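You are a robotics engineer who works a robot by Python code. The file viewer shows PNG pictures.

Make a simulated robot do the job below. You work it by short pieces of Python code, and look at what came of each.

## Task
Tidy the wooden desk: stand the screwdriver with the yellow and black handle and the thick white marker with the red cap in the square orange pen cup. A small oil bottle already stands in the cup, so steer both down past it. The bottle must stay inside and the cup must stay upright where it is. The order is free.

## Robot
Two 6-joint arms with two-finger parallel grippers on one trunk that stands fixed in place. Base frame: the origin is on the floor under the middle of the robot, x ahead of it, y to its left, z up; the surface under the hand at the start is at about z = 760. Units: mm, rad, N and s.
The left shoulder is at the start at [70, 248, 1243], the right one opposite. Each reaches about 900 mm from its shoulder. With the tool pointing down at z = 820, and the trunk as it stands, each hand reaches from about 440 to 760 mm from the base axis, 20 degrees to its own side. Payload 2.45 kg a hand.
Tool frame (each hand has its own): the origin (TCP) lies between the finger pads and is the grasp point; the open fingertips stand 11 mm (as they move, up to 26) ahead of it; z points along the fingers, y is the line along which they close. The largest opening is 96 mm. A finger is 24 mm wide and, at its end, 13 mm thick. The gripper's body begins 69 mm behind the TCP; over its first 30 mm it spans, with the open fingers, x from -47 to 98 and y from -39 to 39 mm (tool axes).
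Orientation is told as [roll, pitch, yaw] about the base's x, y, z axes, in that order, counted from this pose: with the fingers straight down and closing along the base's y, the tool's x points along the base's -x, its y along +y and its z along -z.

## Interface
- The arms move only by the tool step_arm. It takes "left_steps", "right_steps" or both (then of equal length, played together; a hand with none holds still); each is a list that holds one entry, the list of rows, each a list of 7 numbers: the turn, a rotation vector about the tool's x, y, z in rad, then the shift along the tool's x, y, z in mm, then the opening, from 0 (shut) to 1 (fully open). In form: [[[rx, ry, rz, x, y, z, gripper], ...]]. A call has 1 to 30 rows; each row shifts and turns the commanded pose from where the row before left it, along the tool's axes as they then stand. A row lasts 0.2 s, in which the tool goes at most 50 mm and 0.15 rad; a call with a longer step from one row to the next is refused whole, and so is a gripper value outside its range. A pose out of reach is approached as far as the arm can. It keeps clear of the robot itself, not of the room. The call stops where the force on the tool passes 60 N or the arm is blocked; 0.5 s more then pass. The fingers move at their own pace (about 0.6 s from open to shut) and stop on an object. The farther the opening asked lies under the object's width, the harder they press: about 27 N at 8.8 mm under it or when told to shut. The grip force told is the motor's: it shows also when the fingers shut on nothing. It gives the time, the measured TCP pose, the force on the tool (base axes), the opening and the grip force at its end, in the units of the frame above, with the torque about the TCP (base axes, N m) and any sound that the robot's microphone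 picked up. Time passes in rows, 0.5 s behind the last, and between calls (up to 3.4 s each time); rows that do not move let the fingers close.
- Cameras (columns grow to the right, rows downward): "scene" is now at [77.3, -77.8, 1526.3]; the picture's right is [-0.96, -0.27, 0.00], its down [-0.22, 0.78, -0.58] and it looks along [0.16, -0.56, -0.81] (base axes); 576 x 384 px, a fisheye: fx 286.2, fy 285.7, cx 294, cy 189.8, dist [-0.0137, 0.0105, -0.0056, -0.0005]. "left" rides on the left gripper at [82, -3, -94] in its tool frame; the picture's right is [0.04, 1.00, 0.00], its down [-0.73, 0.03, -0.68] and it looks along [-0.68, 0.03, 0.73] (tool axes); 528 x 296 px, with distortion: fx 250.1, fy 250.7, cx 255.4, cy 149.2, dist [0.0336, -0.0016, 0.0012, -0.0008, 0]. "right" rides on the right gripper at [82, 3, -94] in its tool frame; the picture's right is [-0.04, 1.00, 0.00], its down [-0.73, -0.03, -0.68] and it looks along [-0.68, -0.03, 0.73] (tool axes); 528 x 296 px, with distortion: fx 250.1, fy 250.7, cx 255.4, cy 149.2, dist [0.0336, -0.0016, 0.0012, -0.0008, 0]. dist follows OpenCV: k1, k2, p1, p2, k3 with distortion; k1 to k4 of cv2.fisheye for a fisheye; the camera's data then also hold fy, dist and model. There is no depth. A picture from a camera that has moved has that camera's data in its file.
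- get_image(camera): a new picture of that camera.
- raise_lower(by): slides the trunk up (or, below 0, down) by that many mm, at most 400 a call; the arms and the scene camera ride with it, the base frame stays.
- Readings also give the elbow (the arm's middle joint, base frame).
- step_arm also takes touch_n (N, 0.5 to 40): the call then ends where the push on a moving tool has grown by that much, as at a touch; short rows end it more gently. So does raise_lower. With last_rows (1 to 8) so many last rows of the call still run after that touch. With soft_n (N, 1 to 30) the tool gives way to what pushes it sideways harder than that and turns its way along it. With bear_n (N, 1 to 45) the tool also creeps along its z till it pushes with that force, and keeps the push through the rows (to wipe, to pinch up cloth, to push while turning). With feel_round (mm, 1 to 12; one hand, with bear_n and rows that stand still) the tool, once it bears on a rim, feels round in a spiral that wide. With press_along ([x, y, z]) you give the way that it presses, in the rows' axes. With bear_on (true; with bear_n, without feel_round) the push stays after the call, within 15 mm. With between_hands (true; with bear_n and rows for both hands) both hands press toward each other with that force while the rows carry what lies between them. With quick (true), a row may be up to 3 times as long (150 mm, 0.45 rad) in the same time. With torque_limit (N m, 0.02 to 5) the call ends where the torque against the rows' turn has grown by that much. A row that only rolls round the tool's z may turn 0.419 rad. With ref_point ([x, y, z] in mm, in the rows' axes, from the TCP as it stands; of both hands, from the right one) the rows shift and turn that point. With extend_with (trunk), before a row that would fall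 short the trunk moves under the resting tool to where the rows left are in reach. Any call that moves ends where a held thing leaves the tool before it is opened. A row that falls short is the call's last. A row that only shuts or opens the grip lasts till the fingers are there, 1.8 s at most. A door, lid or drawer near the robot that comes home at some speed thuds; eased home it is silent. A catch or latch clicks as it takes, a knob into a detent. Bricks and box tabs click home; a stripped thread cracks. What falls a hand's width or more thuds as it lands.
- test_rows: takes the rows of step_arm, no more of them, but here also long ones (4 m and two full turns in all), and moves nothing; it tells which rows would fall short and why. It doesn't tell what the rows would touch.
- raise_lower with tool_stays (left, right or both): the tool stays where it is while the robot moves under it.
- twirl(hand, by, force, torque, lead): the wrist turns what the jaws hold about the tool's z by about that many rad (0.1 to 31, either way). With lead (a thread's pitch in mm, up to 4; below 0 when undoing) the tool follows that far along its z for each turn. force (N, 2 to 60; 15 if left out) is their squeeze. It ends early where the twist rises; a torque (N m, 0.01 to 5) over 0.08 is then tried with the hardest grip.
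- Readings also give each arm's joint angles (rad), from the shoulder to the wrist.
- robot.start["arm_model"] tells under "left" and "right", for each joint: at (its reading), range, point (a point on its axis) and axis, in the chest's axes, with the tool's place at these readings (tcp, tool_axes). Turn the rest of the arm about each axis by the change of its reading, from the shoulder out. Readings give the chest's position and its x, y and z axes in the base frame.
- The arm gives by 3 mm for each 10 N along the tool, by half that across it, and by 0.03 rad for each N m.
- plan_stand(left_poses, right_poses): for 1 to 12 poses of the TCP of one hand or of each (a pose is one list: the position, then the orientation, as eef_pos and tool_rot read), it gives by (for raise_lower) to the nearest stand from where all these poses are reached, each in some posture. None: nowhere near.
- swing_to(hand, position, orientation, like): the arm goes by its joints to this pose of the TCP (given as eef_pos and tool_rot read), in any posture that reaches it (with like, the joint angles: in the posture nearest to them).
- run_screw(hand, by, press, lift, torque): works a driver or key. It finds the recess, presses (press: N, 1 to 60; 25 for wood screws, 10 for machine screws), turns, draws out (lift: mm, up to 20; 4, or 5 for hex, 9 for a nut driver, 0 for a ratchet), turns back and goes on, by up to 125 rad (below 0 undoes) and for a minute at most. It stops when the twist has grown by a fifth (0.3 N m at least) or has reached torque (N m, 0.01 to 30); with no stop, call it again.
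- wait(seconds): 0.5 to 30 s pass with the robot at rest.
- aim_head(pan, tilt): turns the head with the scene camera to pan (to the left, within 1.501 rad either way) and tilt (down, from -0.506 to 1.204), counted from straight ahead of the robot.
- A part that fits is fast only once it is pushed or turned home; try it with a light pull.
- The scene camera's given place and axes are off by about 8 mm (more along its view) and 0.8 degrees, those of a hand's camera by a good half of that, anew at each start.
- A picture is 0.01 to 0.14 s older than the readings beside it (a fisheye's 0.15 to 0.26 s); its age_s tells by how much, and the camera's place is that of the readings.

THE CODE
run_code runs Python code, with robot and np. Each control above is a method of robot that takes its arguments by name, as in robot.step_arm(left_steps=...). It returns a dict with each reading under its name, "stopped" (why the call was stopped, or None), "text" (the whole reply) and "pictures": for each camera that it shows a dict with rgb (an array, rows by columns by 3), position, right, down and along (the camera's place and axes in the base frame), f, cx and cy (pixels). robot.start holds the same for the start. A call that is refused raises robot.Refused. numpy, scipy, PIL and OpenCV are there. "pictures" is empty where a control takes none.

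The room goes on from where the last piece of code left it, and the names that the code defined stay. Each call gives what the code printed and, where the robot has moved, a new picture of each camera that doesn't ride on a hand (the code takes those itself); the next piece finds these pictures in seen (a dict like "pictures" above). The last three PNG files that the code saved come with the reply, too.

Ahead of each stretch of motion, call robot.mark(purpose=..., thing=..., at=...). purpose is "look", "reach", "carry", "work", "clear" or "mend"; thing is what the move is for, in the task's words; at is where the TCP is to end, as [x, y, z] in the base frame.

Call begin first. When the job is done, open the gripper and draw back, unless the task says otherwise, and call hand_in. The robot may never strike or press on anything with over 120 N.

Request:
begin()

```text
The code runs in /workdir/runs/start0.
t: 0.0
left_eef_pos: [679.9, 247.1, 1040.8]
left_tool_rot: [0.002, 0.0, 0.001]
left_contact_force: [0.2, 0.2, 0.2]
left_wrist_torque: [0.01, -0.02, 0.0]
left_gripper_width: 96.1
left_finger_force: 0.1
left_joint angles: [2.115, 0.0, 0.0, 1.185, 0.0, -0.927, -0.002]
left_elbow: [406.5, 249.3, 1410.4]
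right_eef_pos: [365.0, -395.5, 1042.0]
right_tool_rot: [0.001, 0.002, 0.0]
right_contact_force: [0.1, -0.1, -0.1]
right_wrist_torque: [0.02, 0.01, 0.01]
right_gripper_width: 96.2
right_finger_force: 0.0
right_joint angles: [2.815, 0.97, 0.0, 2.356, -1.382, -0.92, 0.824]
right_elbow: [170.9, -557.0, 1436.1]
trunk travel left (down, up): [-727.0, 113.0]
chest position: [5.8, -1.7, 1242.6]
chest axes: [[1.0, 0.0, -0.0037], [0.0, 1.0, 0.0012], [0.0037, -0.0012, 1.0]]
head pan, tilt: [-1.295, 0.948]
at 0 s; pictures: scene
```

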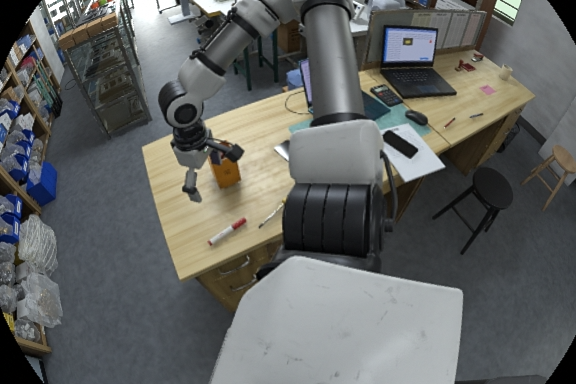

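```python
from PIL import Image
import cv2
print(robot.start.keys())
print(robot.start['arm_model'])
def save(p,name,s=2,crop=None):
    im=Image.fromarray(np.array(p['rgb']).astype(np.uint8))
    if crop: im=im.crop(crop)
    im=im.resize((int(im.width*s),int(im.height*s)),Image.LANCZOS)
    im.save(name)
r=robot.get_image(camera='scene')
print(r.keys())
ps=r['pictures']['scene']
print({k:v for k,v in ps.items() if k!='rgb'})
save(ps,'s.png',5,(130,90,370,300))
r=robot.get_image(camera='right')
pr0=r['pictures']['right']
print({k:v for k,v in pr0.items() if k!='rgb'})
save(pr0,'r.png',2.5)
r=robot.get_image(camera='left')
pl0=r['pictures']['left']
save(pl0,'l.png',2)
```

```text
dict_keys(['stopped', 'text', 't', 'left_eef_pos', 'left_tool_rot', 'left_contact_force', 'left_wrist_torque', 'left_gripper_width', 'left_finger_force', 'left_joint angles', 'left_elbow', 'right_eef_pos', 'right_tool_rot', 'right_contact_force', 'right_wrist_torque', 'right_gripper_width', 'right_finger_force', 'right_joint angles', 'right_elbow', 'trunk travel left (down, up)', 'chest position', 'chest axes', 'head pan, tilt', 'pictures', 'arm_model'])
{'left': {'at': [2.11482, 0.0007, 0.0, 1.18578, 0.00052, -0.92625, -0.0014], 'range': [[-1.15192, 2.96706], [-0.40143, 2.56563], [0.0, 0.0], [0.03491, 2.51327], [-2.86234, 2.86234], [-2.00713, 2.00713], [-3.00197, 3.00197]], 'point': [[65.4, 177.4, 0.3], [65.4, 249.7, 0.2], [161.6, 249.9, 58.9], [402.3, 250.2, 169.4], [500.8, 250.2, 135.0], [670.8, 250.1, 8.9], [671.1, 250.0, -46.1]], 'axis': [[0.0, -1.0, 0.0012], [-0.5208, 0.001, 0.8537], [0.0, 0.0, 0.0], [-0.0005, 1.0, -0.0015], [-0.8032, 0.0005, 0.5957], [0.0009, -1.0, 0.002], [-0.0065, 0.002, 1.0]], 'slides': [False, False, False, False, False, False, False], 'tcp': [672.1, 249.7, -197.6],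 'tool_axes': [[-1.0, 0.0004, -0.0065], [0.0004, 1.0, -0.002], [0.0065, -0.002, -1.0]]}, 'right': {'at': [2.81557, 0.9704, 0.0, 2.35672, -1.38195, -0.91926, 0.82432], 'range': [[-1.15192, 2.96706], [-0.40143, 2.56563], [0.0, 0.0], [0.03491, 2.51327], [-2.86234, 2.86234], [-2.00713, 2.00713], [-3.00197, 3.00197]], 'point': [[65.4, -174.4, 0.7], [65.4, -246.7, 0.8], [85.6, -339.7, 61.3], [162.0, -556.6, 192.7], [240.9, -516.6, 137.4], [356.0, -393.2, 9.7], [356.3, -393.2, -45.3]], 'axis': [[0.0, -1.0, 0.0012], [0.9485, -0.0004, -0.3168], [0.0, 0.0, 0.0], [0.2614, 0.5659, 0.7819], [0.5436, 0.583, -0.6037], [0.7343, -0.6788, 0.0057], [0.0065, -0.0014, -1.0]], 'slides': [False, False, False, False, False, False, False], 'tcp': [357.3, -393.5, -196.9], 'tool_axes': [[-1.0, -0.0003, -0.0065], [-0.0003, 1.0, -0.0014], [0.0065, -0.0014, -1.0]]}}
dict_keys(['stopped', 'text', 'taken', 'pictures'])
{'position': array([  77.3,  -77.8, 1526.3]), 'right': array([-0.9622, -0.2722,  0.0032]), 'down': array([-0.2231,  0.7818, -0.5823]), 'along': array([ 0.156, -0.561, -0.813]), 'f': 286.2, 'cx': 294.0, 'cy': 189.8, 'fy': 285.7, 'dist': array([-0.0137,  0.0105, -0.0056, -0.0005]), 'model': 'fisheye', 'age_s': 0.219}
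{'position': array([ 282.1, -393.4, 1135.4]), 'right': array([ 0.0402,  0.9992, -0.001 ]), 'down': array([ 0.7347, -0.0289,  0.6778]), 'along': array([ 0.6773, -0.028 , -0.7352]), 'f': 250.1, 'cx': 255.4, 'cy': 149.2, 'fy': 250.7, 'dist': array([ 0.0336, -0.0016,  0.0012, -0.0008,  0.    ]), 'model': 'radial', 'age_s': 0.104}
at 0 s; pictures: s.png, r.png, l.png
```

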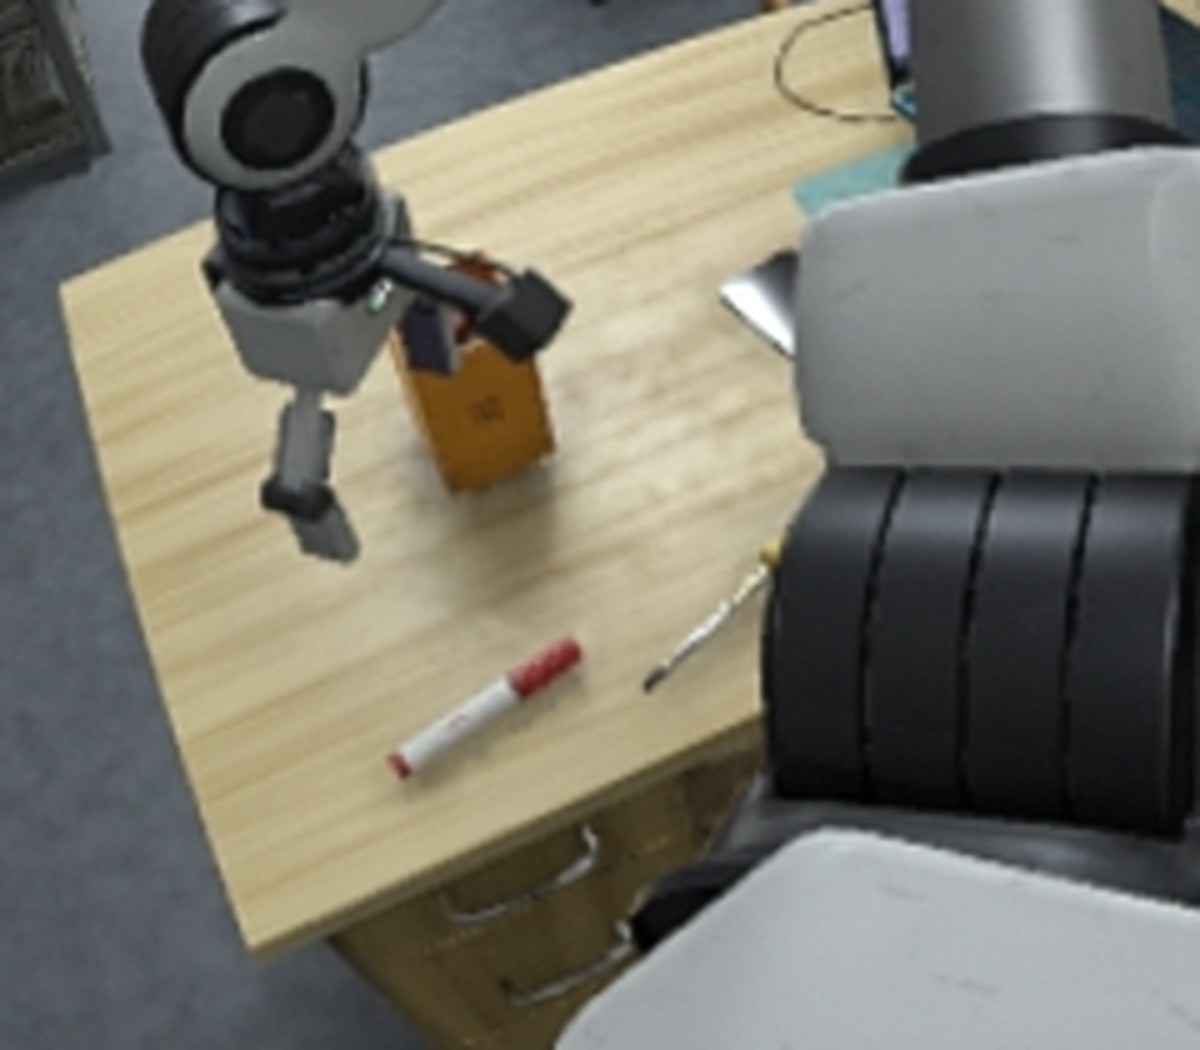

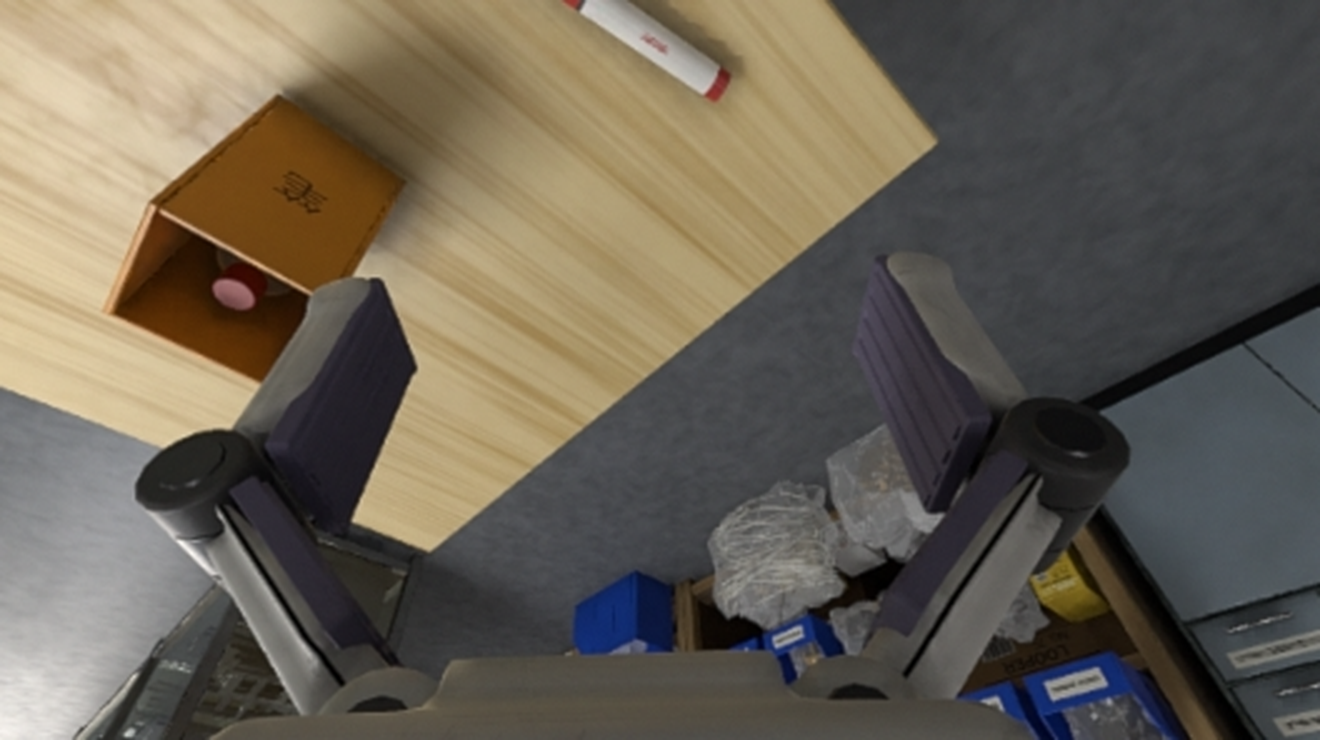

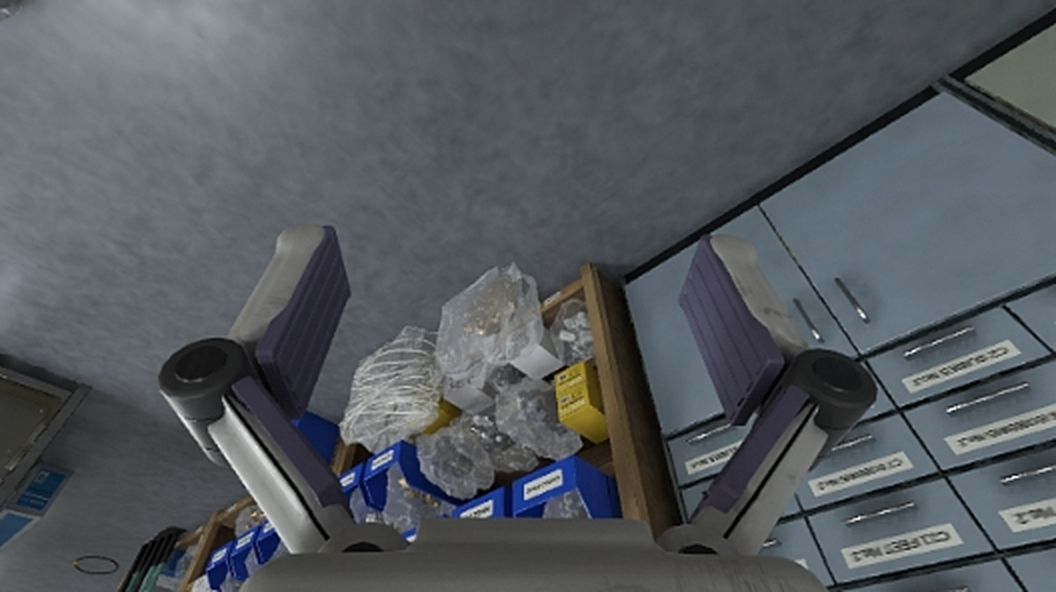

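```python
from scipy.spatial.transform import Rotation as Rot, Slerp
np.set_printoptions(precision=3,suppress=True,linewidth=160)
def KK(p): return np.array([[p['f'],0,p['cx']],[0,p['fy'],p['cy']],[0,0,1.]])
def RC(p):
    M=np.array([p['right'],p['down'],p['along']]).T
    u,s,vt=np.linalg.svd(M); return u@vt
def ray(p,u,v):
    pt=np.array([[[u,v]]],float)
    if p['model']=='fisheye': n=cv2.fisheye.undistortPoints(pt,KK(p),np.array(p['dist'],float))[0,0]
    else: n=cv2.undistortPoints(pt,KK(p),np.array(p['dist'],float))[0,0]
    d=RC(p)@np.array([n[0],n[1],1]); return d/np.linalg.norm(d)
def hit(p,u,v,z):
    d=ray(p,u,v); o=np.array(p['position']); return o+d*(z-o[2])/d[2]
def proj(p,X):
    X=np.atleast_2d(np.array(X,float)); Xc=(X-p['position'])@RC(p)
    if p['model']=='fisheye': uv,_=cv2.fisheye.projectPoints(Xc.reshape(-1,1,3),np.zeros(3),np.zeros(3),KK(p),np.array(p['dist'],float))
    else: uv,_=cv2.projectPoints(Xc,np.zeros(3),np.zeros(3),KK(p),np.array(p['dist'],float))
    return uv.reshape(-1,2)
def tri(obs):
    A=np.zeros((3,3));b=np.zeros(3);L=[]
    for p,u,v in obs:
        d=ray(p,u,v);o=np.array(p['position']);M=np.eye(3)-np.outer(d,d);A+=M;b+=M@o;L.append((M,o))
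    X=np.linalg.solve(A,b); return X,np.array([np.linalg.norm(M@(X-o)) for M,o in L])
def S(u,v): return (130+(u+.5)/5-.5,90+(v+.5)/5-.5)
def H(u,v,s=2.5): return ((u+.5)/s-.5,(v+.5)/s-.5)
for n,a,b in [('marker end',(396,767),(721,86)),('desk corner',(251,950),(937,142)),('desk far corner',(61,287),(430,551)),('cup b1',(452,492),(406,181)),('cup b2',(555,450),(279,95))]:
    print(n,tri([(ps,*S(*a)),(pr0,*H(*b))]),hit(ps,*S(*a),760),hit(pr0,*H(*b),760))
for n,a,z in [('marker end',(396,767),769),('cap end',(578,647),769),('cap start',(515,687),769),('sd tip',(646,688),763),('sd handle',(772,555),772),('desk edge',(760,715),760),('laptop',(722,290),770)]:
    print(n,hit(ps,*S(*a),z))
for z in [850,860,870,880]:
    print(z,[hit(pr0,*H(*b),z) for b in [(152,204),(105,313),(312,293),(262,383)]])
```

```text
marker end (array([ 415.687, -349.516,  750.891]), array([5.708, 5.708])) [ 417.712 -345.712  760.   ] [ 406.801 -352.003  760.   ]
desk corner (array([ 458.704, -210.225,  741.497]), array([5.247, 5.247])) [ 455.403 -207.038  760.   ] [ 444.981 -220.244  760.   ]
desk far corner (array([ 929.09 , -666.734,  730.011]), array([0.335, 0.335])) [ 896.756 -644.155  760.   ] [ 881.58  -646.884  760.   ]
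cup b1 (array([ 469.334, -554.414,  744.672]), array([5.186, 5.186])) [ 467.194 -545.087  760.   ] [ 456.627 -548.412  760.   ]
cup b2 (array([ 402.157, -592.683,  774.062]), array([5.463, 5.463])) [ 411.732 -597.825  760.   ] [ 403.151 -604.902  760.   ]
marker end [ 413.714 -342.566  769.   ]
cap end [ 336.617 -452.97   769.   ]
cap start [ 363.972 -415.336  769.   ]
sd tip [ 288.298 -440.938  763.   ]
sd handle [ 240.972 -549.187  772.   ]
desk edge [ 217.055 -444.317  760.   ]
laptop [ 345.017 -763.256  770.   ]
850 [array([ 422.923, -637.363,  850.   ]), array([ 486.949, -699.994,  850.   ]), array([ 477.527, -581.679,  850.   ]), array([ 543.357, -638.803,  850.   ])]
860 [array([ 417.989, -628.815,  860.   ]), array([ 479.771, -689.252,  860.   ]), array([ 470.679, -575.082,  860.   ]), array([ 534.203, -630.205,  860.   ])]
870 [array([ 413.055, -620.267,  870.   ]), array([ 472.594, -678.509,  870.   ]), array([ 463.832, -568.485,  870.   ]), array([ 525.049, -621.606,  870.   ])]
880 [array([ 408.121, -611.719,  880.   ]), array([ 465.416, -667.767,  880.   ]), array([ 456.984, -561.888,  880.   ]), array([ 515.895, -613.008,  880.   ])]
at 0 s; pictures: none, as the robot has not moved
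```

```python
from scipy.optimize import least_squares
AM=robot.start['arm_model']['right']
chestP=np.array(robot.start['chest position']); chestR=np.array(robot.start['chest axes']).T
R0=np.diag([-1.,1,-1])
def rpy2R(r): return Rot.from_euler('xyz',r).as_matrix()@R0
def R2rpy(R): return Rot.from_matrix(R@R0).as_euler('xyz')
def fk(q,pts=False):
    R=np.eye(3);t=np.zeros(3);P=[]
    for i in range(7):
        p=np.array(AM['point'][i]);P.append(chestP+chestR@(R@p+t))
        if i==2: continue
        a=np.array(AM['axis'][i]);a/=np.linalg.norm(a)
        Ri=Rot.from_rotvec(a*(q[i]-AM['at'][i])).as_matrix()
        t=t+R@(p-Ri@p);R=R@Ri
    X=chestP+chestR@(R@np.array(AM['tcp'])+t); Rt=chestR@R@np.array(AM['tool_axes']).T
    return (X,Rt,P) if pts else (X,Rt)
idx=[0,1,3,4,5,6]
def ik(X,R,q0):
    def full(x):
        q=np.zeros(7);q[idx]=x;return q
    def f(x):
        Xf,Rf=fk(full(x));return np.r_[(Xf-X)/200,Rot.from_matrix(Rf@R.T).as_rotvec()]
    s=least_squares(f,np.array(q0)[idx]);return full(s.x),np.linalg.norm(s.fun)
q0=np.array(robot.start['right_joint angles']);print(fk(q0))
Z=np.array([0,0,1.])
def Rgrasp(az,th):
    a=np.array([np.cos(az),np.sin(az),0]);z=-np.cos(th)*Z+np.sin(th)*a;x=-(np.cos(th)*a+np.sin(th)*Z)
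    return np.array([x,np.cross(z,x),z]).T
def Rins(az,th):
    h=np.array([np.cos(az),np.sin(az),0]);z=np.cos(th)*h-np.sin(th)*Z;x=np.cos(th)*Z+np.sin(th)*h
    return np.array([x,np.cross(z,x),z]).T
def trace(poses,q,n=6,show=True):
    for (Xa,Ra),(Xb,Rb) in zip(poses[:-1],poses[1:]):
        sl=Slerp([0,1],Rot.from_matrix([Ra,Rb]))
        for s in np.linspace(0,1,n+1)[1:]:
            q,e=ik(Xa+(Xb-Xa)*s,sl(s).as_matrix(),q)
            if show and (s==1 or abs(s-.5)<1e-6): print('  ',round(s,2),q,round(e,4),'elbow',fk(q,True)[2][3].round())
    return q
D=np.radians
X0=np.array(robot.start['right_eef_pos']);Rs=rpy2R(robot.start['right_tool_rot'])
th=D(22)
for azi in [-134,-110,-90,-60]:
    print(azi)
    trace([(X0,Rs),(np.array([345,-440,772.]),Rgrasp(D(55),th)),(np.array([345,-440,850.]),Rgrasp(D(55),th)),(np.array([458,-603,1040.]),Rins(D(azi),th)),(np.array([458,-603,900.]),Rins(D(azi),th))],q0)
print('sd')
trace([(X0,Rs),(np.array([220,-595,900.]),Rgrasp(D(66),th)),(np.array([220,-595,774.]),Rgrasp(D(66),th))],q0)
save(ps,'s.png',3)
```

```text
(array([ 362.43 , -395.303, 1043.843]), array([[-1.   , -0.   ,  0.002],
       [-0.   ,  1.   , -0.001],
       [-0.002, -0.001, -1.   ]]))
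-134
   0.5 [ 2.658  1.571  0.     2.283 -1.913 -1.016  0.303] 0.0017 elbow [  99. -624. 1228.]
   1.0 [ 2.663  2.079  0.     1.941 -1.94  -0.994 -0.736] 0.0 elbow [  14. -577. 1066.]
   0.5 [ 2.559  1.856  0.     2.03  -1.852 -0.841 -0.608] 0.0 elbow [  39. -609. 1138.]
   1.0 [ 2.437  1.571  0.     2.086 -1.753 -0.645 -0.475] 0.0564 elbow [  95. -624. 1223.]
   0.5 [ 3.447  2.366  0.     1.893 -2.574 -2.42  -0.832] 0.0 elbow [ 181. -511.  996.]
   1.0 [ 3.816  2.667  0.     1.348 -4.197 -2.309 -1.872] 0.0 elbow [ 304. -420. 1001.]
   0.5 [ 3.749  2.699  0.     1.241 -4.081 -2.25  -1.661] 0.0 elbow [ 290. -409.  982.]
   1.0 [ 3.72   2.737  0.     1.076 -3.99  -2.15  -1.456] 0.0 elbow [ 286. -396.  970.]
-110
   0.5 [ 2.658  1.571  0.     2.283 -1.913 -1.016  0.303] 0.0017 elbow [  99. -624. 1228.]
   1.0 [ 2.663  2.079  0.     1.941 -1.94  -0.994 -0.736] 0.0 elbow [  14. -577. 1066.]
   0.5 [ 2.559  1.856  0.     2.03  -1.852 -0.841 -0.608] 0.0 elbow [  39. -609. 1138.]
   1.0 [ 2.437  1.571  0.     2.086 -1.753 -0.645 -0.475] 0.0564 elbow [  95. -624. 1223.]
   0.5 [ 3.366  2.325  0.     2.015 -2.604 -2.312 -0.959] 0.0 elbow [ 159. -522.  999.]
   1.0 [ 3.621  2.641  0.     1.707 -4.062 -2.128 -2.052] 0.0 elbow [ 251. -429.  964.]
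   0.5 [ 3.534  2.682  0.     1.611 -4.016 -2.048 -1.871] 0.0 elbow [ 229. -415.  943.]
   1.0 [ 3.482  2.731  0.     1.471 -3.993 -1.944 -1.698] 0.0 elbow [ 215. -398.  928.]
-90
   0.5 [ 2.658  1.571  0.     2.283 -1.913 -1.016  0.303] 0.0017 elbow [  99. -624. 1228.]
   1.0 [ 2.663  2.079  0.     1.941 -1.94  -0.994 -0.736] 0.0 elbow [  14. -577. 1066.]
   0.5 [ 2.559  1.856  0.     2.03  -1.852 -0.841 -0.608] 0.0 elbow [  39. -609. 1138.]
   1.0 [ 2.437  1.571  0.     2.086 -1.753 -0.645 -0.475] 0.0564 elbow [  95. -624. 1223.]
   0.5 [ 3.275  2.25   0.     2.11  -2.569 -2.17  -1.011] 0.0 elbow [ 133. -541. 1013.]
   1.0 [ 3.448  2.537  0.     1.958 -3.804 -1.998 -2.092] 0.0 elbow [ 194. -462.  957.]
   0.5 [ 3.35   2.6    0.     1.861 -3.829 -1.877 -1.948] 0.0 elbow [ 168. -442.  934.]
   1.0 [ 3.29   2.67   0.     1.724 -3.872 -1.741 -1.811] 0.0 elbow [ 151. -419.  916.]
-60
   0.5 [ 2.658  1.571  0.     2.283 -1.913 -1.016  0.303] 0.0017 elbow [  99. -624. 1228.]
   1.0 [ 2.663  2.079  0.     1.941 -1.94  -0.994 -0.736] 0.0 elbow [  14. -577. 1066.]
   0.5 [ 2.559  1.856  0.     2.03  -1.852 -0.841 -0.608] 0.0 elbow [  39. -609. 1138.]
   1.0 [ 2.437  1.571  0.     2.086 -1.753 -0.645 -0.475] 0.0564 elbow [  95. -624. 1223.]
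   0.5 [ 2.473  1.129  0.     2.226 -2.22  -1.053 -0.302] 0.0 elbow [ 195. -588. 1350.]
   1.0 [ 2.401  1.068  0.     2.209 -2.778 -1.522 -0.653] 0.0 elbow [ 216. -578. 1356.]
   0.5 [ 2.093  0.884  0.     2.105 -2.79  -1.478 -0.334] 0.0 elbow [ 293. -539. 1335.]
   1.0 [ 1.827  0.722  0.     1.962 -2.76  -1.431 -0.09 ] 0.0 elbow [ 352. -497. 1284.]
sd
   0.5 [ 2.877  1.571  0.     2.184 -1.645 -1.445  0.036] 0.3985 elbow [ 101. -624. 1235.]
   1.0 [ 2.341  1.571  0.     1.266 -0.733 -1.272 -1.929] 0.5475 elbow [  93. -624. 1221.]
   0.5 [ 2.141  1.571  0.     1.352 -0.595 -0.947 -2.063] 0.3803 elbow [  88. -624. 1217.]
   1.0 [ 1.992  1.571  0.     1.467 -0.491 -0.613 -2.168] 0.1691 elbow [  84. -624. 1215.]
at 0 s; pictures: s.png
```

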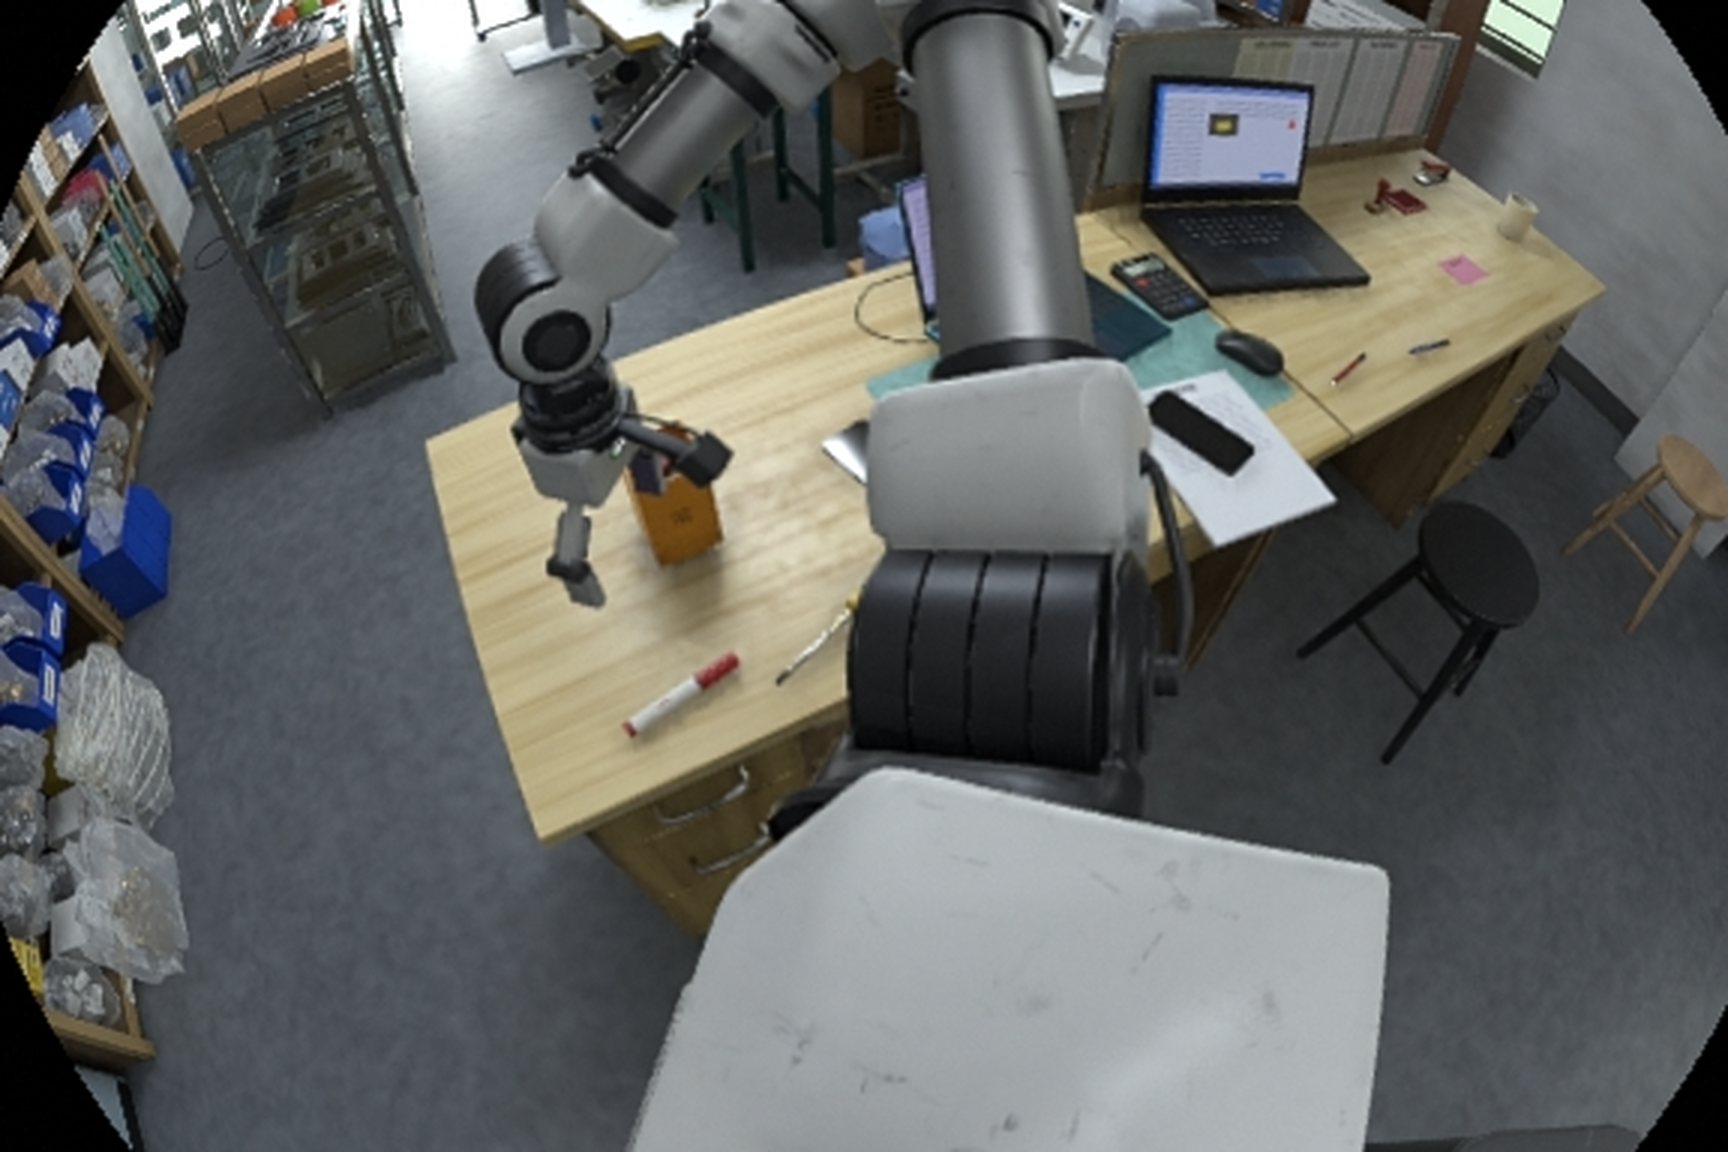

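```python
chestP0=np.array(robot.start['chest position'])
chestP=chestP0+[0,0,105]
q1,e=ik(X0,Rs,q0);print(q1,e)
for th in [D(22)]:
  for azi in [-134,-110,-90,-60,-44]:
    print(azi)
    q=trace([(X0,Rs),(np.array([345,-440,772.]),Rgrasp(D(55),th)),(np.array([345,-440,850.]),Rgrasp(D(55),th))],q1,show=azi==-134)
    q=trace([(np.array([345,-440,850.]),Rgrasp(D(55),th)),(np.array([458,-603,1040.]),Rins(D(azi),th)),(np.array([458,-603,900.]),Rins(D(azi),th))],q)
    print(' sd')
    q=trace([(np.array([458,-603,950.]),Rins(D(azi),th)),(np.array([230,-570,860.]),Rgrasp(D(66),th)),(np.array([220,-595,774.]),Rgrasp(D(66),th))],q,n=12)
print(robot.plan_stand(right_poses=[[220,-595,774,*R2rpy(Rgrasp(D(66),th))],[345,-440,772,*R2rpy(Rgrasp(D(55),th))],[458,-603,1080,*R2rpy(Rins(D(-90),th))]])['text'])
```

```text
[ 2.404  0.87   0.     2.295 -1.721 -0.61   1.083] 3.575711568481306e-09
-134
   0.5 [ 1.95   0.926  0.     2.101 -2.79  -0.304  1.44 ] 0.0 elbow [ 292. -549. 1403.]
   1.0 [ 1.414  0.726  0.     1.645 -4.443 -0.506  2.713] 0.0 elbow [ 344. -498. 1273.]
   0.5 [ 1.558  0.828  0.     1.766 -4.432 -0.401  2.603] 0.0 elbow [ 325. -525. 1314.]
   1.0 [ 1.722  0.954  0.     1.874 -4.368 -0.255  2.442] 0.0 elbow [ 291. -555. 1350.]
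   0.5 [ 1.957  0.658  0.     1.75  -4.443  0.658  2.898] 0.0 elbow [ 358. -478. 1431.]
   1.0 [ 1.72   0.424  0.     1.167 -4.258  1.458  2.655] 0.0 elbow [ 415. -403. 1368.]
   0.5 [ 1.511  0.383  0.     0.963 -4.178  1.417  2.619] 0.0 elbow [ 417. -389. 1296.]
   1.0 [ 1.245  0.341  0.     0.612 -4.067  1.444  2.513] 0.0 elbow [ 397. -374. 1205.]
 sd
   0.5 [ 1.889  0.873  0.     1.709 -4.676  0.648  2.808] 0.0 elbow [ 310. -536. 1394.]
   1.0 [ 1.988  1.57   0.     1.59  -3.759  0.457  1.115] 0.093 elbow [  84. -624. 1320.]
   0.5 [ 1.579  1.284  0.     1.521 -2.525  0.42   0.097] 0.0 elbow [ 178. -609. 1318.]
   1.0 [ 1.255  1.067  0.     1.342 -2.043  0.657 -0.165] 0.0 elbow [ 234. -578. 1262.]
-110
   0.5 [ 1.978  0.677  0.     1.87  -4.862  0.645  3.123] 0.0 elbow [ 352. -484. 1436.]
   1.0 [ 1.837  0.435  0.     1.547 -4.706  1.289  2.857] 0.0 elbow [ 408. -407. 1408.]
   0.5 [ 1.64   0.385  0.     1.383 -4.653  1.216  2.872] 0.0 elbow [ 421. -390. 1341.]
   1.0 [ 1.43   0.336  0.     1.158 -4.57   1.163  2.834] 0.0 elbow [ 418. -372. 1268.]
 sd
   0.5 [ 1.919  0.928  0.     1.825 -5.103  0.667  3.004] 0.0 elbow [ 294. -549. 1396.]
   1.0 [ 1.988  1.57   0.     1.59  -3.759  0.457  1.115] 0.093 elbow [  84. -624. 1320.]
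   0.5 [ 1.579  1.284  0.     1.521 -2.525  0.42   0.097] 0.0 elbow [ 178. -609. 1318.]
   1.0 [ 1.255  1.067  0.     1.342 -2.043  0.657 -0.165] 0.0 elbow [ 234. -578. 1262.]
-90
   0.5 [ 1.99   0.719  0.     1.96  -5.21   0.684  3.279] 0.0 elbow [ 342. -496. 1435.]
   1.0 [ 1.893  0.506  0.     1.798 -5.16   1.299  3.015] 0.0 elbow [ 393. -431. 1423.]
   0.5 [ 1.688  0.437  0.     1.641 -5.127  1.217  3.084] 0.0 elbow [ 413. -407. 1357.]
   1.0 [ 1.483  0.372  0.     1.436 -5.066  1.138  3.1  ] 0.0 elbow [ 417. -385. 1286.]
 sd
   0.5 [ 1.941  1.003  0.     1.905 -5.423  0.715  3.09 ] 0.0 elbow [ 271. -565. 1392.]
   1.0 [ 1.988  1.57   0.     1.59  -3.759  0.457  1.115] 0.093 elbow [  84. -624. 1320.]
   0.5 [ 1.579  1.284  0.     1.521 -2.525  0.42   0.097] 0.0 elbow [ 178. -609. 1318.]
   1.0 [ 1.255  1.067  0.     1.342 -2.043  0.657 -0.165] 0.0 elbow [ 234. -578. 1262.]
-60
   0.5 [ 2.006  0.843  0.     2.067 -5.663  0.785  3.363] 0.0 elbow [ 311. -529. 1425.]
   1.0 [ 1.955  0.8    0.     2.039 -5.921  1.456  2.94 ] 0.0 elbow [ 326. -518. 1417.]
   0.5 [ 1.706  0.651  0.     1.878 -5.875  1.402  3.145] 0.0 elbow [ 372. -476. 1358.]
   1.0 [ 1.484  0.53   0.     1.678 -5.809  1.327  3.274] 0.0 elbow [ 392. -438. 1289.]
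 sd
   0.5 [ 1.994  1.185  0.     1.982 -5.812  0.771  3.031] 0.0 elbow [ 213. -597. 1378.]
   1.0 [ 1.988  1.57   0.     1.59  -3.759  0.457  1.115] 0.093 elbow [  84. -624. 1320.]
   0.5 [ 1.579  1.284  0.     1.521 -2.525  0.42   0.097] 0.0 elbow [ 178. -609. 1318.]
   1.0 [ 1.255  1.067  0.     1.342 -2.043  0.657 -0.165] 0.0 elbow [ 234. -578. 1262.]
-44
   0.5 [ 2.02   0.944  0.     2.103 -5.87   0.824  3.323] 0.0 elbow [ 283. -553. 1416.]
   1.0 [ 2.038  1.08   0.     2.08  -6.357  1.39   2.678] 0.0 elbow [ 243. -580. 1400.]
   0.5 [ 1.721  0.833  0.     1.917 -6.297  1.428  3.019] 0.0 elbow [ 326. -527. 1355.]
   1.0 [ 1.47   0.661  0.     1.717 -6.204  1.407  3.228] 0.0 elbow [ 363. -479. 1287.]
 sd
   0.5 [ 2.061  1.341  0.     1.997 -5.956  0.762  2.87 ] 0.0 elbow [ 161. -614. 1361.]
   1.0 [ 1.988  1.57   0.     1.59  -3.759  0.457  1.115] 0.093 elbow [  84. -624. 1320.]
   0.5 [ 1.579  1.284  0.     1.521 -2.525  0.42   0.097] 0.0 elbow [ 178. -609. 1318.]
   1.0 [ 1.255  1.067  0.     1.342 -2.043  0.657 -0.165] 0.0 elbow [ 234. -578. 1262.]
by: 100.0
at 0 s; pictures: scene
```

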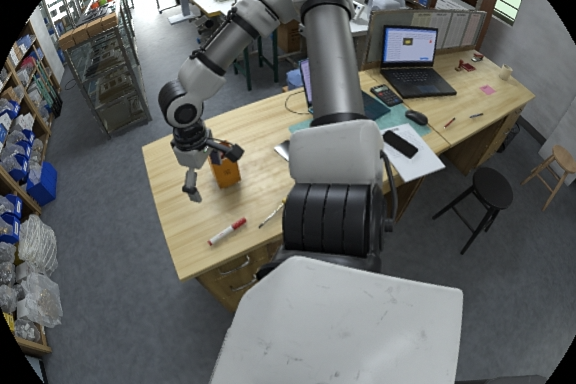

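```python
robot.mark(purpose='reach',thing='thick white marker with the red cap',at=[338,-448,790])
st=robot.raise_lower(by=100,tool_stays='right')
print(st['text'])
def upd(r):
    global st,chestP,chestR,Xc,Rc,qc
    st=r;chestP=np.array(r['chest position']);chestR=np.array(r['chest axes']).T
    Xc=np.array(r['right_eef_pos']);Rc=rpy2R(r['right_tool_rot']);qc=np.array(r['right_joint angles'])
upd(st)
def pic(c,n=1):
    P=[robot.get_image(camera=c)['pictures'][c] for _ in range(n)]
    p=dict(P[-1]);p['rgb']=np.mean([np.array(x['rgb'],float) for x in P],0).round().astype(np.uint8);return p
ps1=pic('scene');pr1=pic('right')
save(ps1,'s.png',5,(130,90,370,300));save(pr1,'r.png',7,(25,25,185,165))
```

```text
t: 2.1
left_eef_pos: [680.2, 247.8, 1140.4]
left_tool_rot: [0.004, 0.0, 0.001]
left_contact_force: [-0.1, -0.4, 0.6]
left_wrist_torque: [-0.01, 0.0, 0.04]
left_gripper_width: 96.1
left_finger_force: 0.1
left_joint angles: [2.115, 0.0, 0.0, 1.187, 0.0, -0.927, 0.0]
left_elbow: [409.2, 249.5, 1511.2]
right_eef_pos: [365.2, -396.0, 1041.7]
right_tool_rot: [0.001, 0.002, 0.0]
right_contact_force: [-0.1, -0.1, 0.2]
right_wrist_torque: [-0.02, -0.03, 0.03]
right_gripper_width: 96.2
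right_finger_force: 0.1
right_joint angles: [2.44, 0.897, 0.0, 2.313, -1.712, -0.646, 1.066]
right_elbow: [245.5, -544.4, 1501.9]
trunk travel left (down, up): [-827.0, 13.0]
chest position: [5.5, -2.1, 1341.1]
chest axes: [[1.0, 0.0, -0.0039], [0.0, 1.0, 0.0011], [0.0039, -0.0011, 1.0]]
head pan, tilt: [-1.295, 0.948]
at 2 s; pictures: scene, s.png, r.png
```

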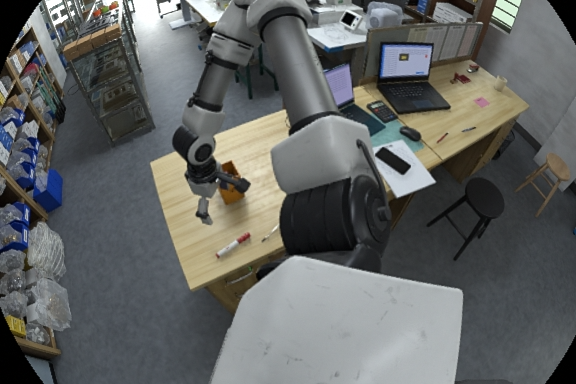

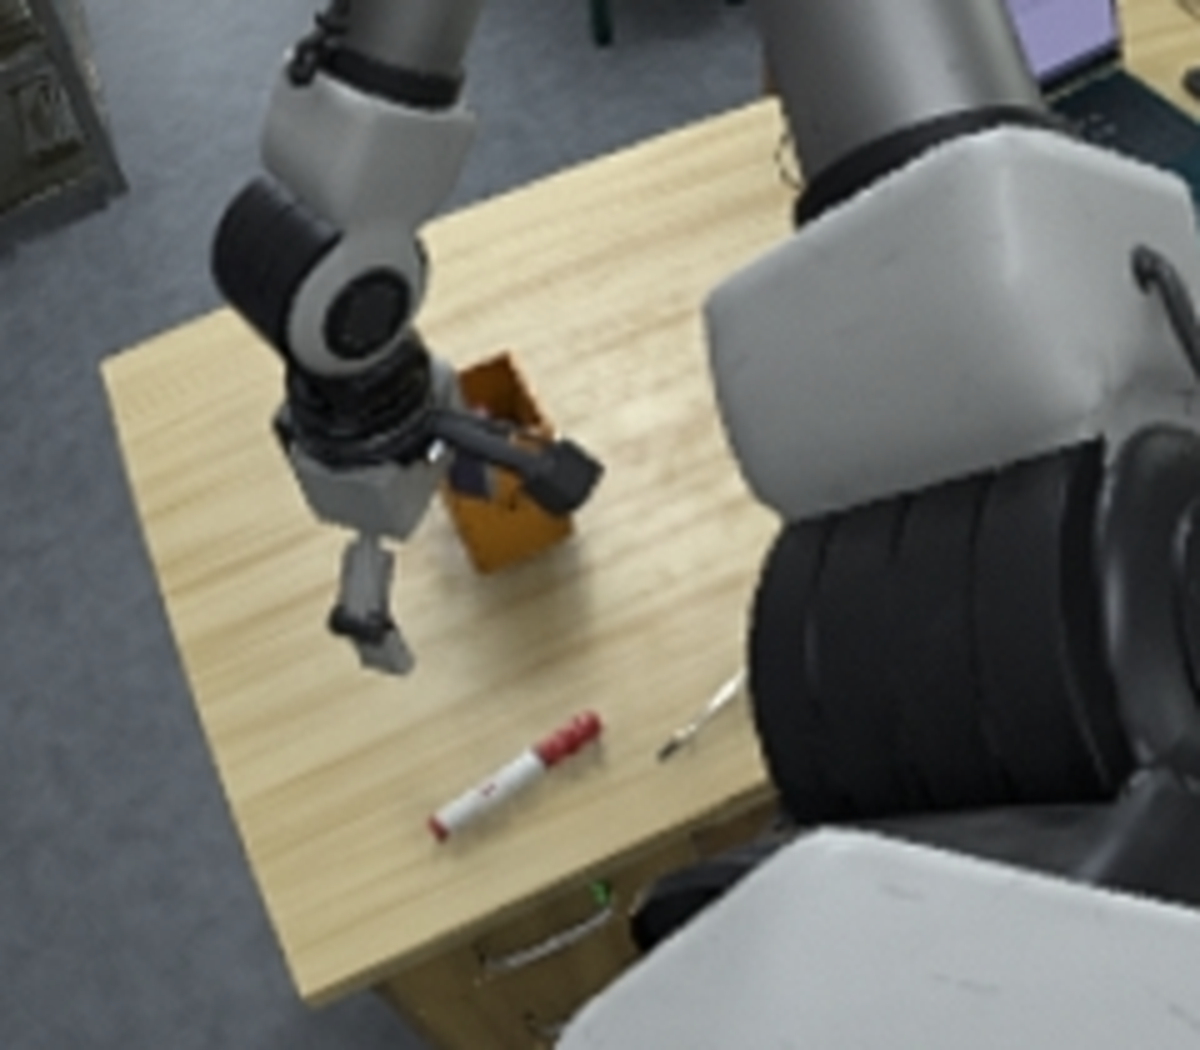

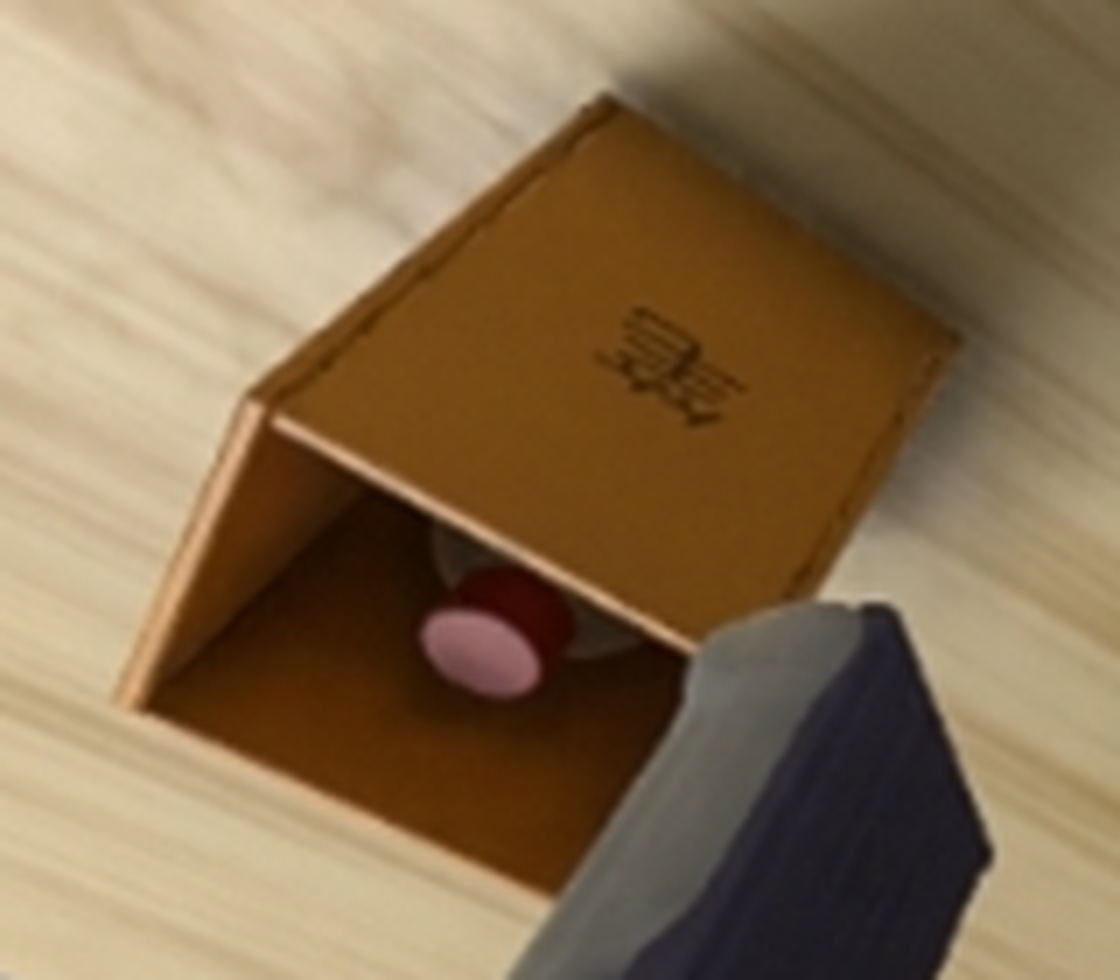

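```python
def C(u,v,s,x0,y0): return (x0+(u+.5)/s-.5,y0+(v+.5)/s-.5)
c=lambda u,v:C(u,v,7,25,25)
def cupc(x,zd):
    cx,cy,an,w,h=x;e1=np.array([np.cos(an),np.sin(an),0]);e2=np.array([np.sin(an),-np.cos(an),0]);o=np.array([cx,cy,zd])
    return {(i,j,k):o+i*w/2*e1+j*w/2*e2+k*h*Z for i in(-1,1) for j in(-1,1) for k in(0,1)}
for zd in [752,760]:
    def f(x):
        P=cupc(x,zd)
        return (proj(pr1,[P[-1,-1,0],P[1,-1,0],P[-1,-1,1],P[-1,1,1]])-np.array([c(607,92),c(962,340),c(247,398),c(112,705)])).ravel()
    s=least_squares(f,[458,-603,.8,78,125]);print(s.x,s.fun)
for z in [830,840,850,860,870]:
    b=hit(pr1,*c(482,652),z);print(z,b,np.linalg.norm(hit(pr1,*c(423,630),z)-hit(pr1,*c(541,675),z)))
for n,a,z in [('marker end',(433,831),769),('cap end',(598,719),769),('sd tip',(660,755),763)]:
    print(n,hit(ps1,*S(*a),z))
print(hit(pr0,*H(723,86),769))
th=D(20)
Rg=Rgrasp(D(55),th);G=np.array([338,-444,769.])
Xp=G-Rg[:,2]*22+[0,0,75]
qp,e=ik(Xp,Rg,[1.6,.9,0,1.8,-1.3,.35,-.5]);print(Xp,qp,e)
for s in np.linspace(0,1,9):
    X,R=fk(qc+(qp-qc)*s);print(X,R2rpy(R))
def mkrows(poses,X=None,R=None):
    X=Xc if X is None else X;R=Rc if R is None else R;rows=[]
    for Xn,Rn,g in poses:
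        rows.append([*map(float,Rot.from_matrix(R.T@Rn).as_rotvec()),*map(float,R.T@(Xn-X)),float(g)]);X,R=Xn,Rn
    return rows
def ease(n):
    t=np.linspace(0,1,n+1)[1:];return .6*(.5-.5*np.cos(np.pi*t))+.4*t
def jpath(qa,qb,Xa,Ra,Xb,Rb,n,ga,gb):
    Fa,Fb=fk(qa),fk(qb);out=[]
    da=Xa-Fa[0];db=Xb-Fb[0];ra=Rot.from_matrix(Ra@Fa[1].T).as_rotvec();rb=Rot.from_matrix(Rb@Fb[1].T).as_rotvec()
    for s in ease(n):
        X,R=fk(qa+(qb-qa)*s);out.append((X+da*(1-s)+db*s,(Rot.from_rotvec(ra*(1-s)+rb*s)*Rot.from_matrix(R)).as_matrix(),ga+(gb-ga)*s))
    return out
rows=mkrows(jpath(qc,qp,Xc,Rc,Xp,Rg,12,1,.45));print(np.array(rows))
print(robot.test_rows(right_steps=[rows])['text'])
```

```text
[ 463.219 -608.665    0.793   79.625  131.656] [ 0.146  0.227 -0.006 -0.05  -0.071 -0.164 -0.036  0.033]
[ 459.46  -604.199    0.793   77.962  128.906] [ 0.146  0.227 -0.006 -0.05  -0.071 -0.164 -0.036  0.033]
830 [ 491.461 -639.862  830.   ] 22.18633707262392
840 [ 484.634 -631.828  840.   ] 21.458677608123352
850 [ 477.807 -623.793  850.   ] 20.731018143622624
860 [ 470.98  -615.759  860.   ] 20.003358679122023
870 [ 464.153 -607.725  870.   ] 19.275699214621454
marker end [ 414.737 -342.092  769.   ]
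cap end [ 337.77 -453.38  769.  ]
sd tip [ 290.17  -442.626  763.   ]
[ 403.858 -351.883  769.   ]
[ 333.684 -450.164  864.673] [ 1.848  1.086  0.     1.938 -0.702  0.109 -1.317] 2.9503024011252535e-09
[ 361.564 -395.771 1042.928] [ 0.001 -0.     0.001]
[ 352.202 -385.007 1019.942] [0.119 0.033 0.151]
[ 346.502 -376.907  998.686] [0.227 0.008 0.285]
[ 344.044 -372.973  978.045] [ 0.302 -0.062  0.399]
[ 343.854 -374.519  957.085] [ 0.333 -0.155  0.497]
[ 344.504 -382.567  935.199] [ 0.313 -0.25   0.592]
[ 344.257 -397.776  912.21 ] [ 0.243 -0.327  0.698]
[ 341.249 -420.381  888.432] [ 0.132 -0.365  0.822]
[ 333.684 -450.164  864.673] [ 0.    -0.349  0.96 ]
[[ -0.04    0.02   -0.053   3.821   3.956   8.237   0.976]
 [ -0.058   0.019  -0.074   4.251   5.153  11.745   0.941]
 [ -0.071   0.007  -0.091   3.452   5.049  14.653   0.897]
 [ -0.074  -0.013  -0.102   2.014   2.934  16.663   0.844]
 [ -0.061  -0.036  -0.107   1.214  -1.33   17.522   0.786]
 [ -0.034  -0.052  -0.108   2.388  -6.831  17.115   0.725]
 [ -0.001  -0.055  -0.106   5.973 -11.776  15.546   0.664]
 [  0.028  -0.043  -0.1    11.003 -14.421  13.167   0.606]
 [  0.045  -0.022  -0.092  15.552 -14.072  10.454   0.553]
 [  0.049  -0.002  -0.08   17.8   -11.364   7.835   0.509]
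 [  0.042   0.01   -0.065  16.887  -7.684   5.535   0.474]
 [  0.03    0.014  -0.046  13.082  -4.308   3.572   0.45 ]]
every row is in reach
at 2 s; pictures: scene
```

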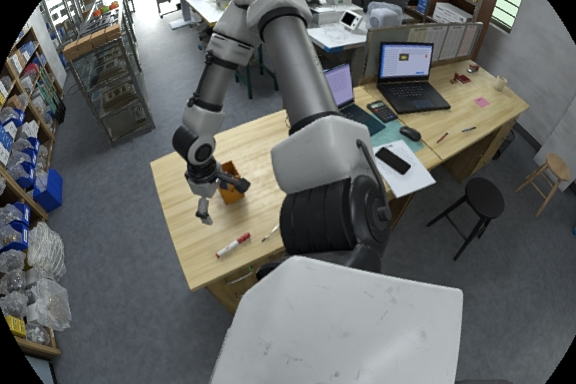

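```python
for thd in [18,22,26]:
  for back in [100,80,22]:
    Rg=Rgrasp(D(55),D(thd));Xp=G-Rg[:,2]*back
    qp,e=ik(Xp,Rg,[1.6,.9,0,1.8,-1.3,.35,-.5]);print(thd,back,Xp,qp,round(e,4))
Rg=Rgrasp(D(55),D(22));Xp=G-Rg[:,2]*85
qp,e=ik(Xp,Rg,[1.6,.9,0,1.8,-1.3,.35,-.5])
for s in np.linspace(0,1,9):
    X,R=fk(qc+(qp-qc)*s);print(X,R2rpy(R))
```

```text
18 100 [ 320.276 -469.313  864.106] [ 1.89   1.175  0.     1.93   0.295  0.075 -2.385] 0.0
18 80 [ 323.82  -464.251  845.085] [ 1.768  1.051  0.     1.887 -0.927  0.144 -1.077] 0.0
18 22 [ 334.101 -449.569  789.923] [ 1.519  0.803  0.     1.747 -1.179  0.375 -0.621] 0.0
22 100 [ 316.513 -474.686  861.718] [ 1.884  1.23   0.     1.892 -1.598  0.027 -0.547] 0.0
22 80 [ 320.811 -468.549  843.175] [ 1.751  1.092  0.     1.852 -1.447  0.184 -0.602] 0.0
22 22 [ 333.273 -450.751  789.398] [ 1.497  0.827  0.     1.719 -1.334  0.442 -0.497] 0.0
26 100 [ 312.856 -479.909  858.879] [ 1.861  1.263  0.     1.848 -2.267  0.122  0.085] 0.0
26 80 [ 317.885 -472.727  840.904] [ 1.722  1.117  0.     1.812 -1.74   0.266 -0.341] 0.0
26 22 [ 332.468 -451.9    788.773] [ 1.469  0.845  0.     1.687 -1.452  0.521 -0.403] 0.0
[ 361.564 -395.771 1042.928] [ 0.001 -0.     0.001]
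[ 361.479 -392.931 1016.07 ] [ 0.087 -0.002  0.131]
[ 360.576 -392.992  989.821] [ 0.158 -0.036  0.252]
[ 358.603 -396.356  964.098] [ 0.206 -0.092  0.365]
[ 355.22  -403.34   938.907] [ 0.227 -0.163  0.472]
[ 350.034 -414.159  914.369] [ 0.216 -0.237  0.58 ]
[ 342.634 -428.919  890.731] [ 0.173 -0.306  0.694]
[ 332.639 -447.606  868.377] [ 0.099 -0.358  0.82 ]
[ 319.736 -470.083  847.811] [ 0.    -0.384  0.96 ]
at 2 s; pictures: none, as the robot has not moved
```

```python
th=D(22)
Rg=Rgrasp(D(55),th);Xp=G-Rg[:,2]*78
qp,e=ik(Xp,Rg,[1.6,.9,0,1.8,-1.3,.35,-.5])
robot.mark(purpose='reach',thing='thick white marker with the red cap',at=[333,-451,789])
upd(robot.swing_to(hand='right',position=Xp.tolist(),orientation=R2rpy(Rg).tolist(),like=qp.tolist()))
def rep(): print({k:v for k,v in st.items() if k.startswith('right') or k in('stopped','t','chest position') or 'sound' in k})
print(st['text'])
ps2=pic('scene');pr2=pic('right')
save(ps2,'s.png',8,(180,140,320,280));save(pr2,'r.png',3)
```

```text
t: 4.8
left_eef_pos: [680.1, 247.6, 1140.9]
left_tool_rot: [0.004, 0.0, 0.001]
left_contact_force: [-0.9, 0.3, -0.5]
left_wrist_torque: [-0.01, 0.02, 0.03]
left_gripper_width: 96.1
left_finger_force: 0.0
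left_joint angles: [2.115, 0.002, 0.0, 1.185, 0.0, -0.929, -0.002]
left_elbow: [407.9, 250.6, 1510.2]
right_eef_pos: [321.3, -468.5, 842.5]
right_tool_rot: [0.0, -0.384, 0.958]
right_contact_force: [0.6, -0.7, -0.6]
right_wrist_torque: [0.04, 0.01, 0.0]
right_gripper_width: 96.2
right_finger_force: 0.1
right_joint angles: [1.749, 1.094, 0.0, 1.859, -1.403, 0.188, -0.649]
right_elbow: [242.7, -582.8, 1342.8]
trunk travel left (down, up): [-827.0, 13.0]
chest position: [5.2, -1.8, 1342.4]
chest axes: [[1.0, 0.0, -0.0037], [0.0, 1.0, 0.0016], [0.0037, -0.0016, 1.0]]
head pan, tilt: [-1.295, 0.948]
at 5 s; pictures: scene, s.png, r.png
```

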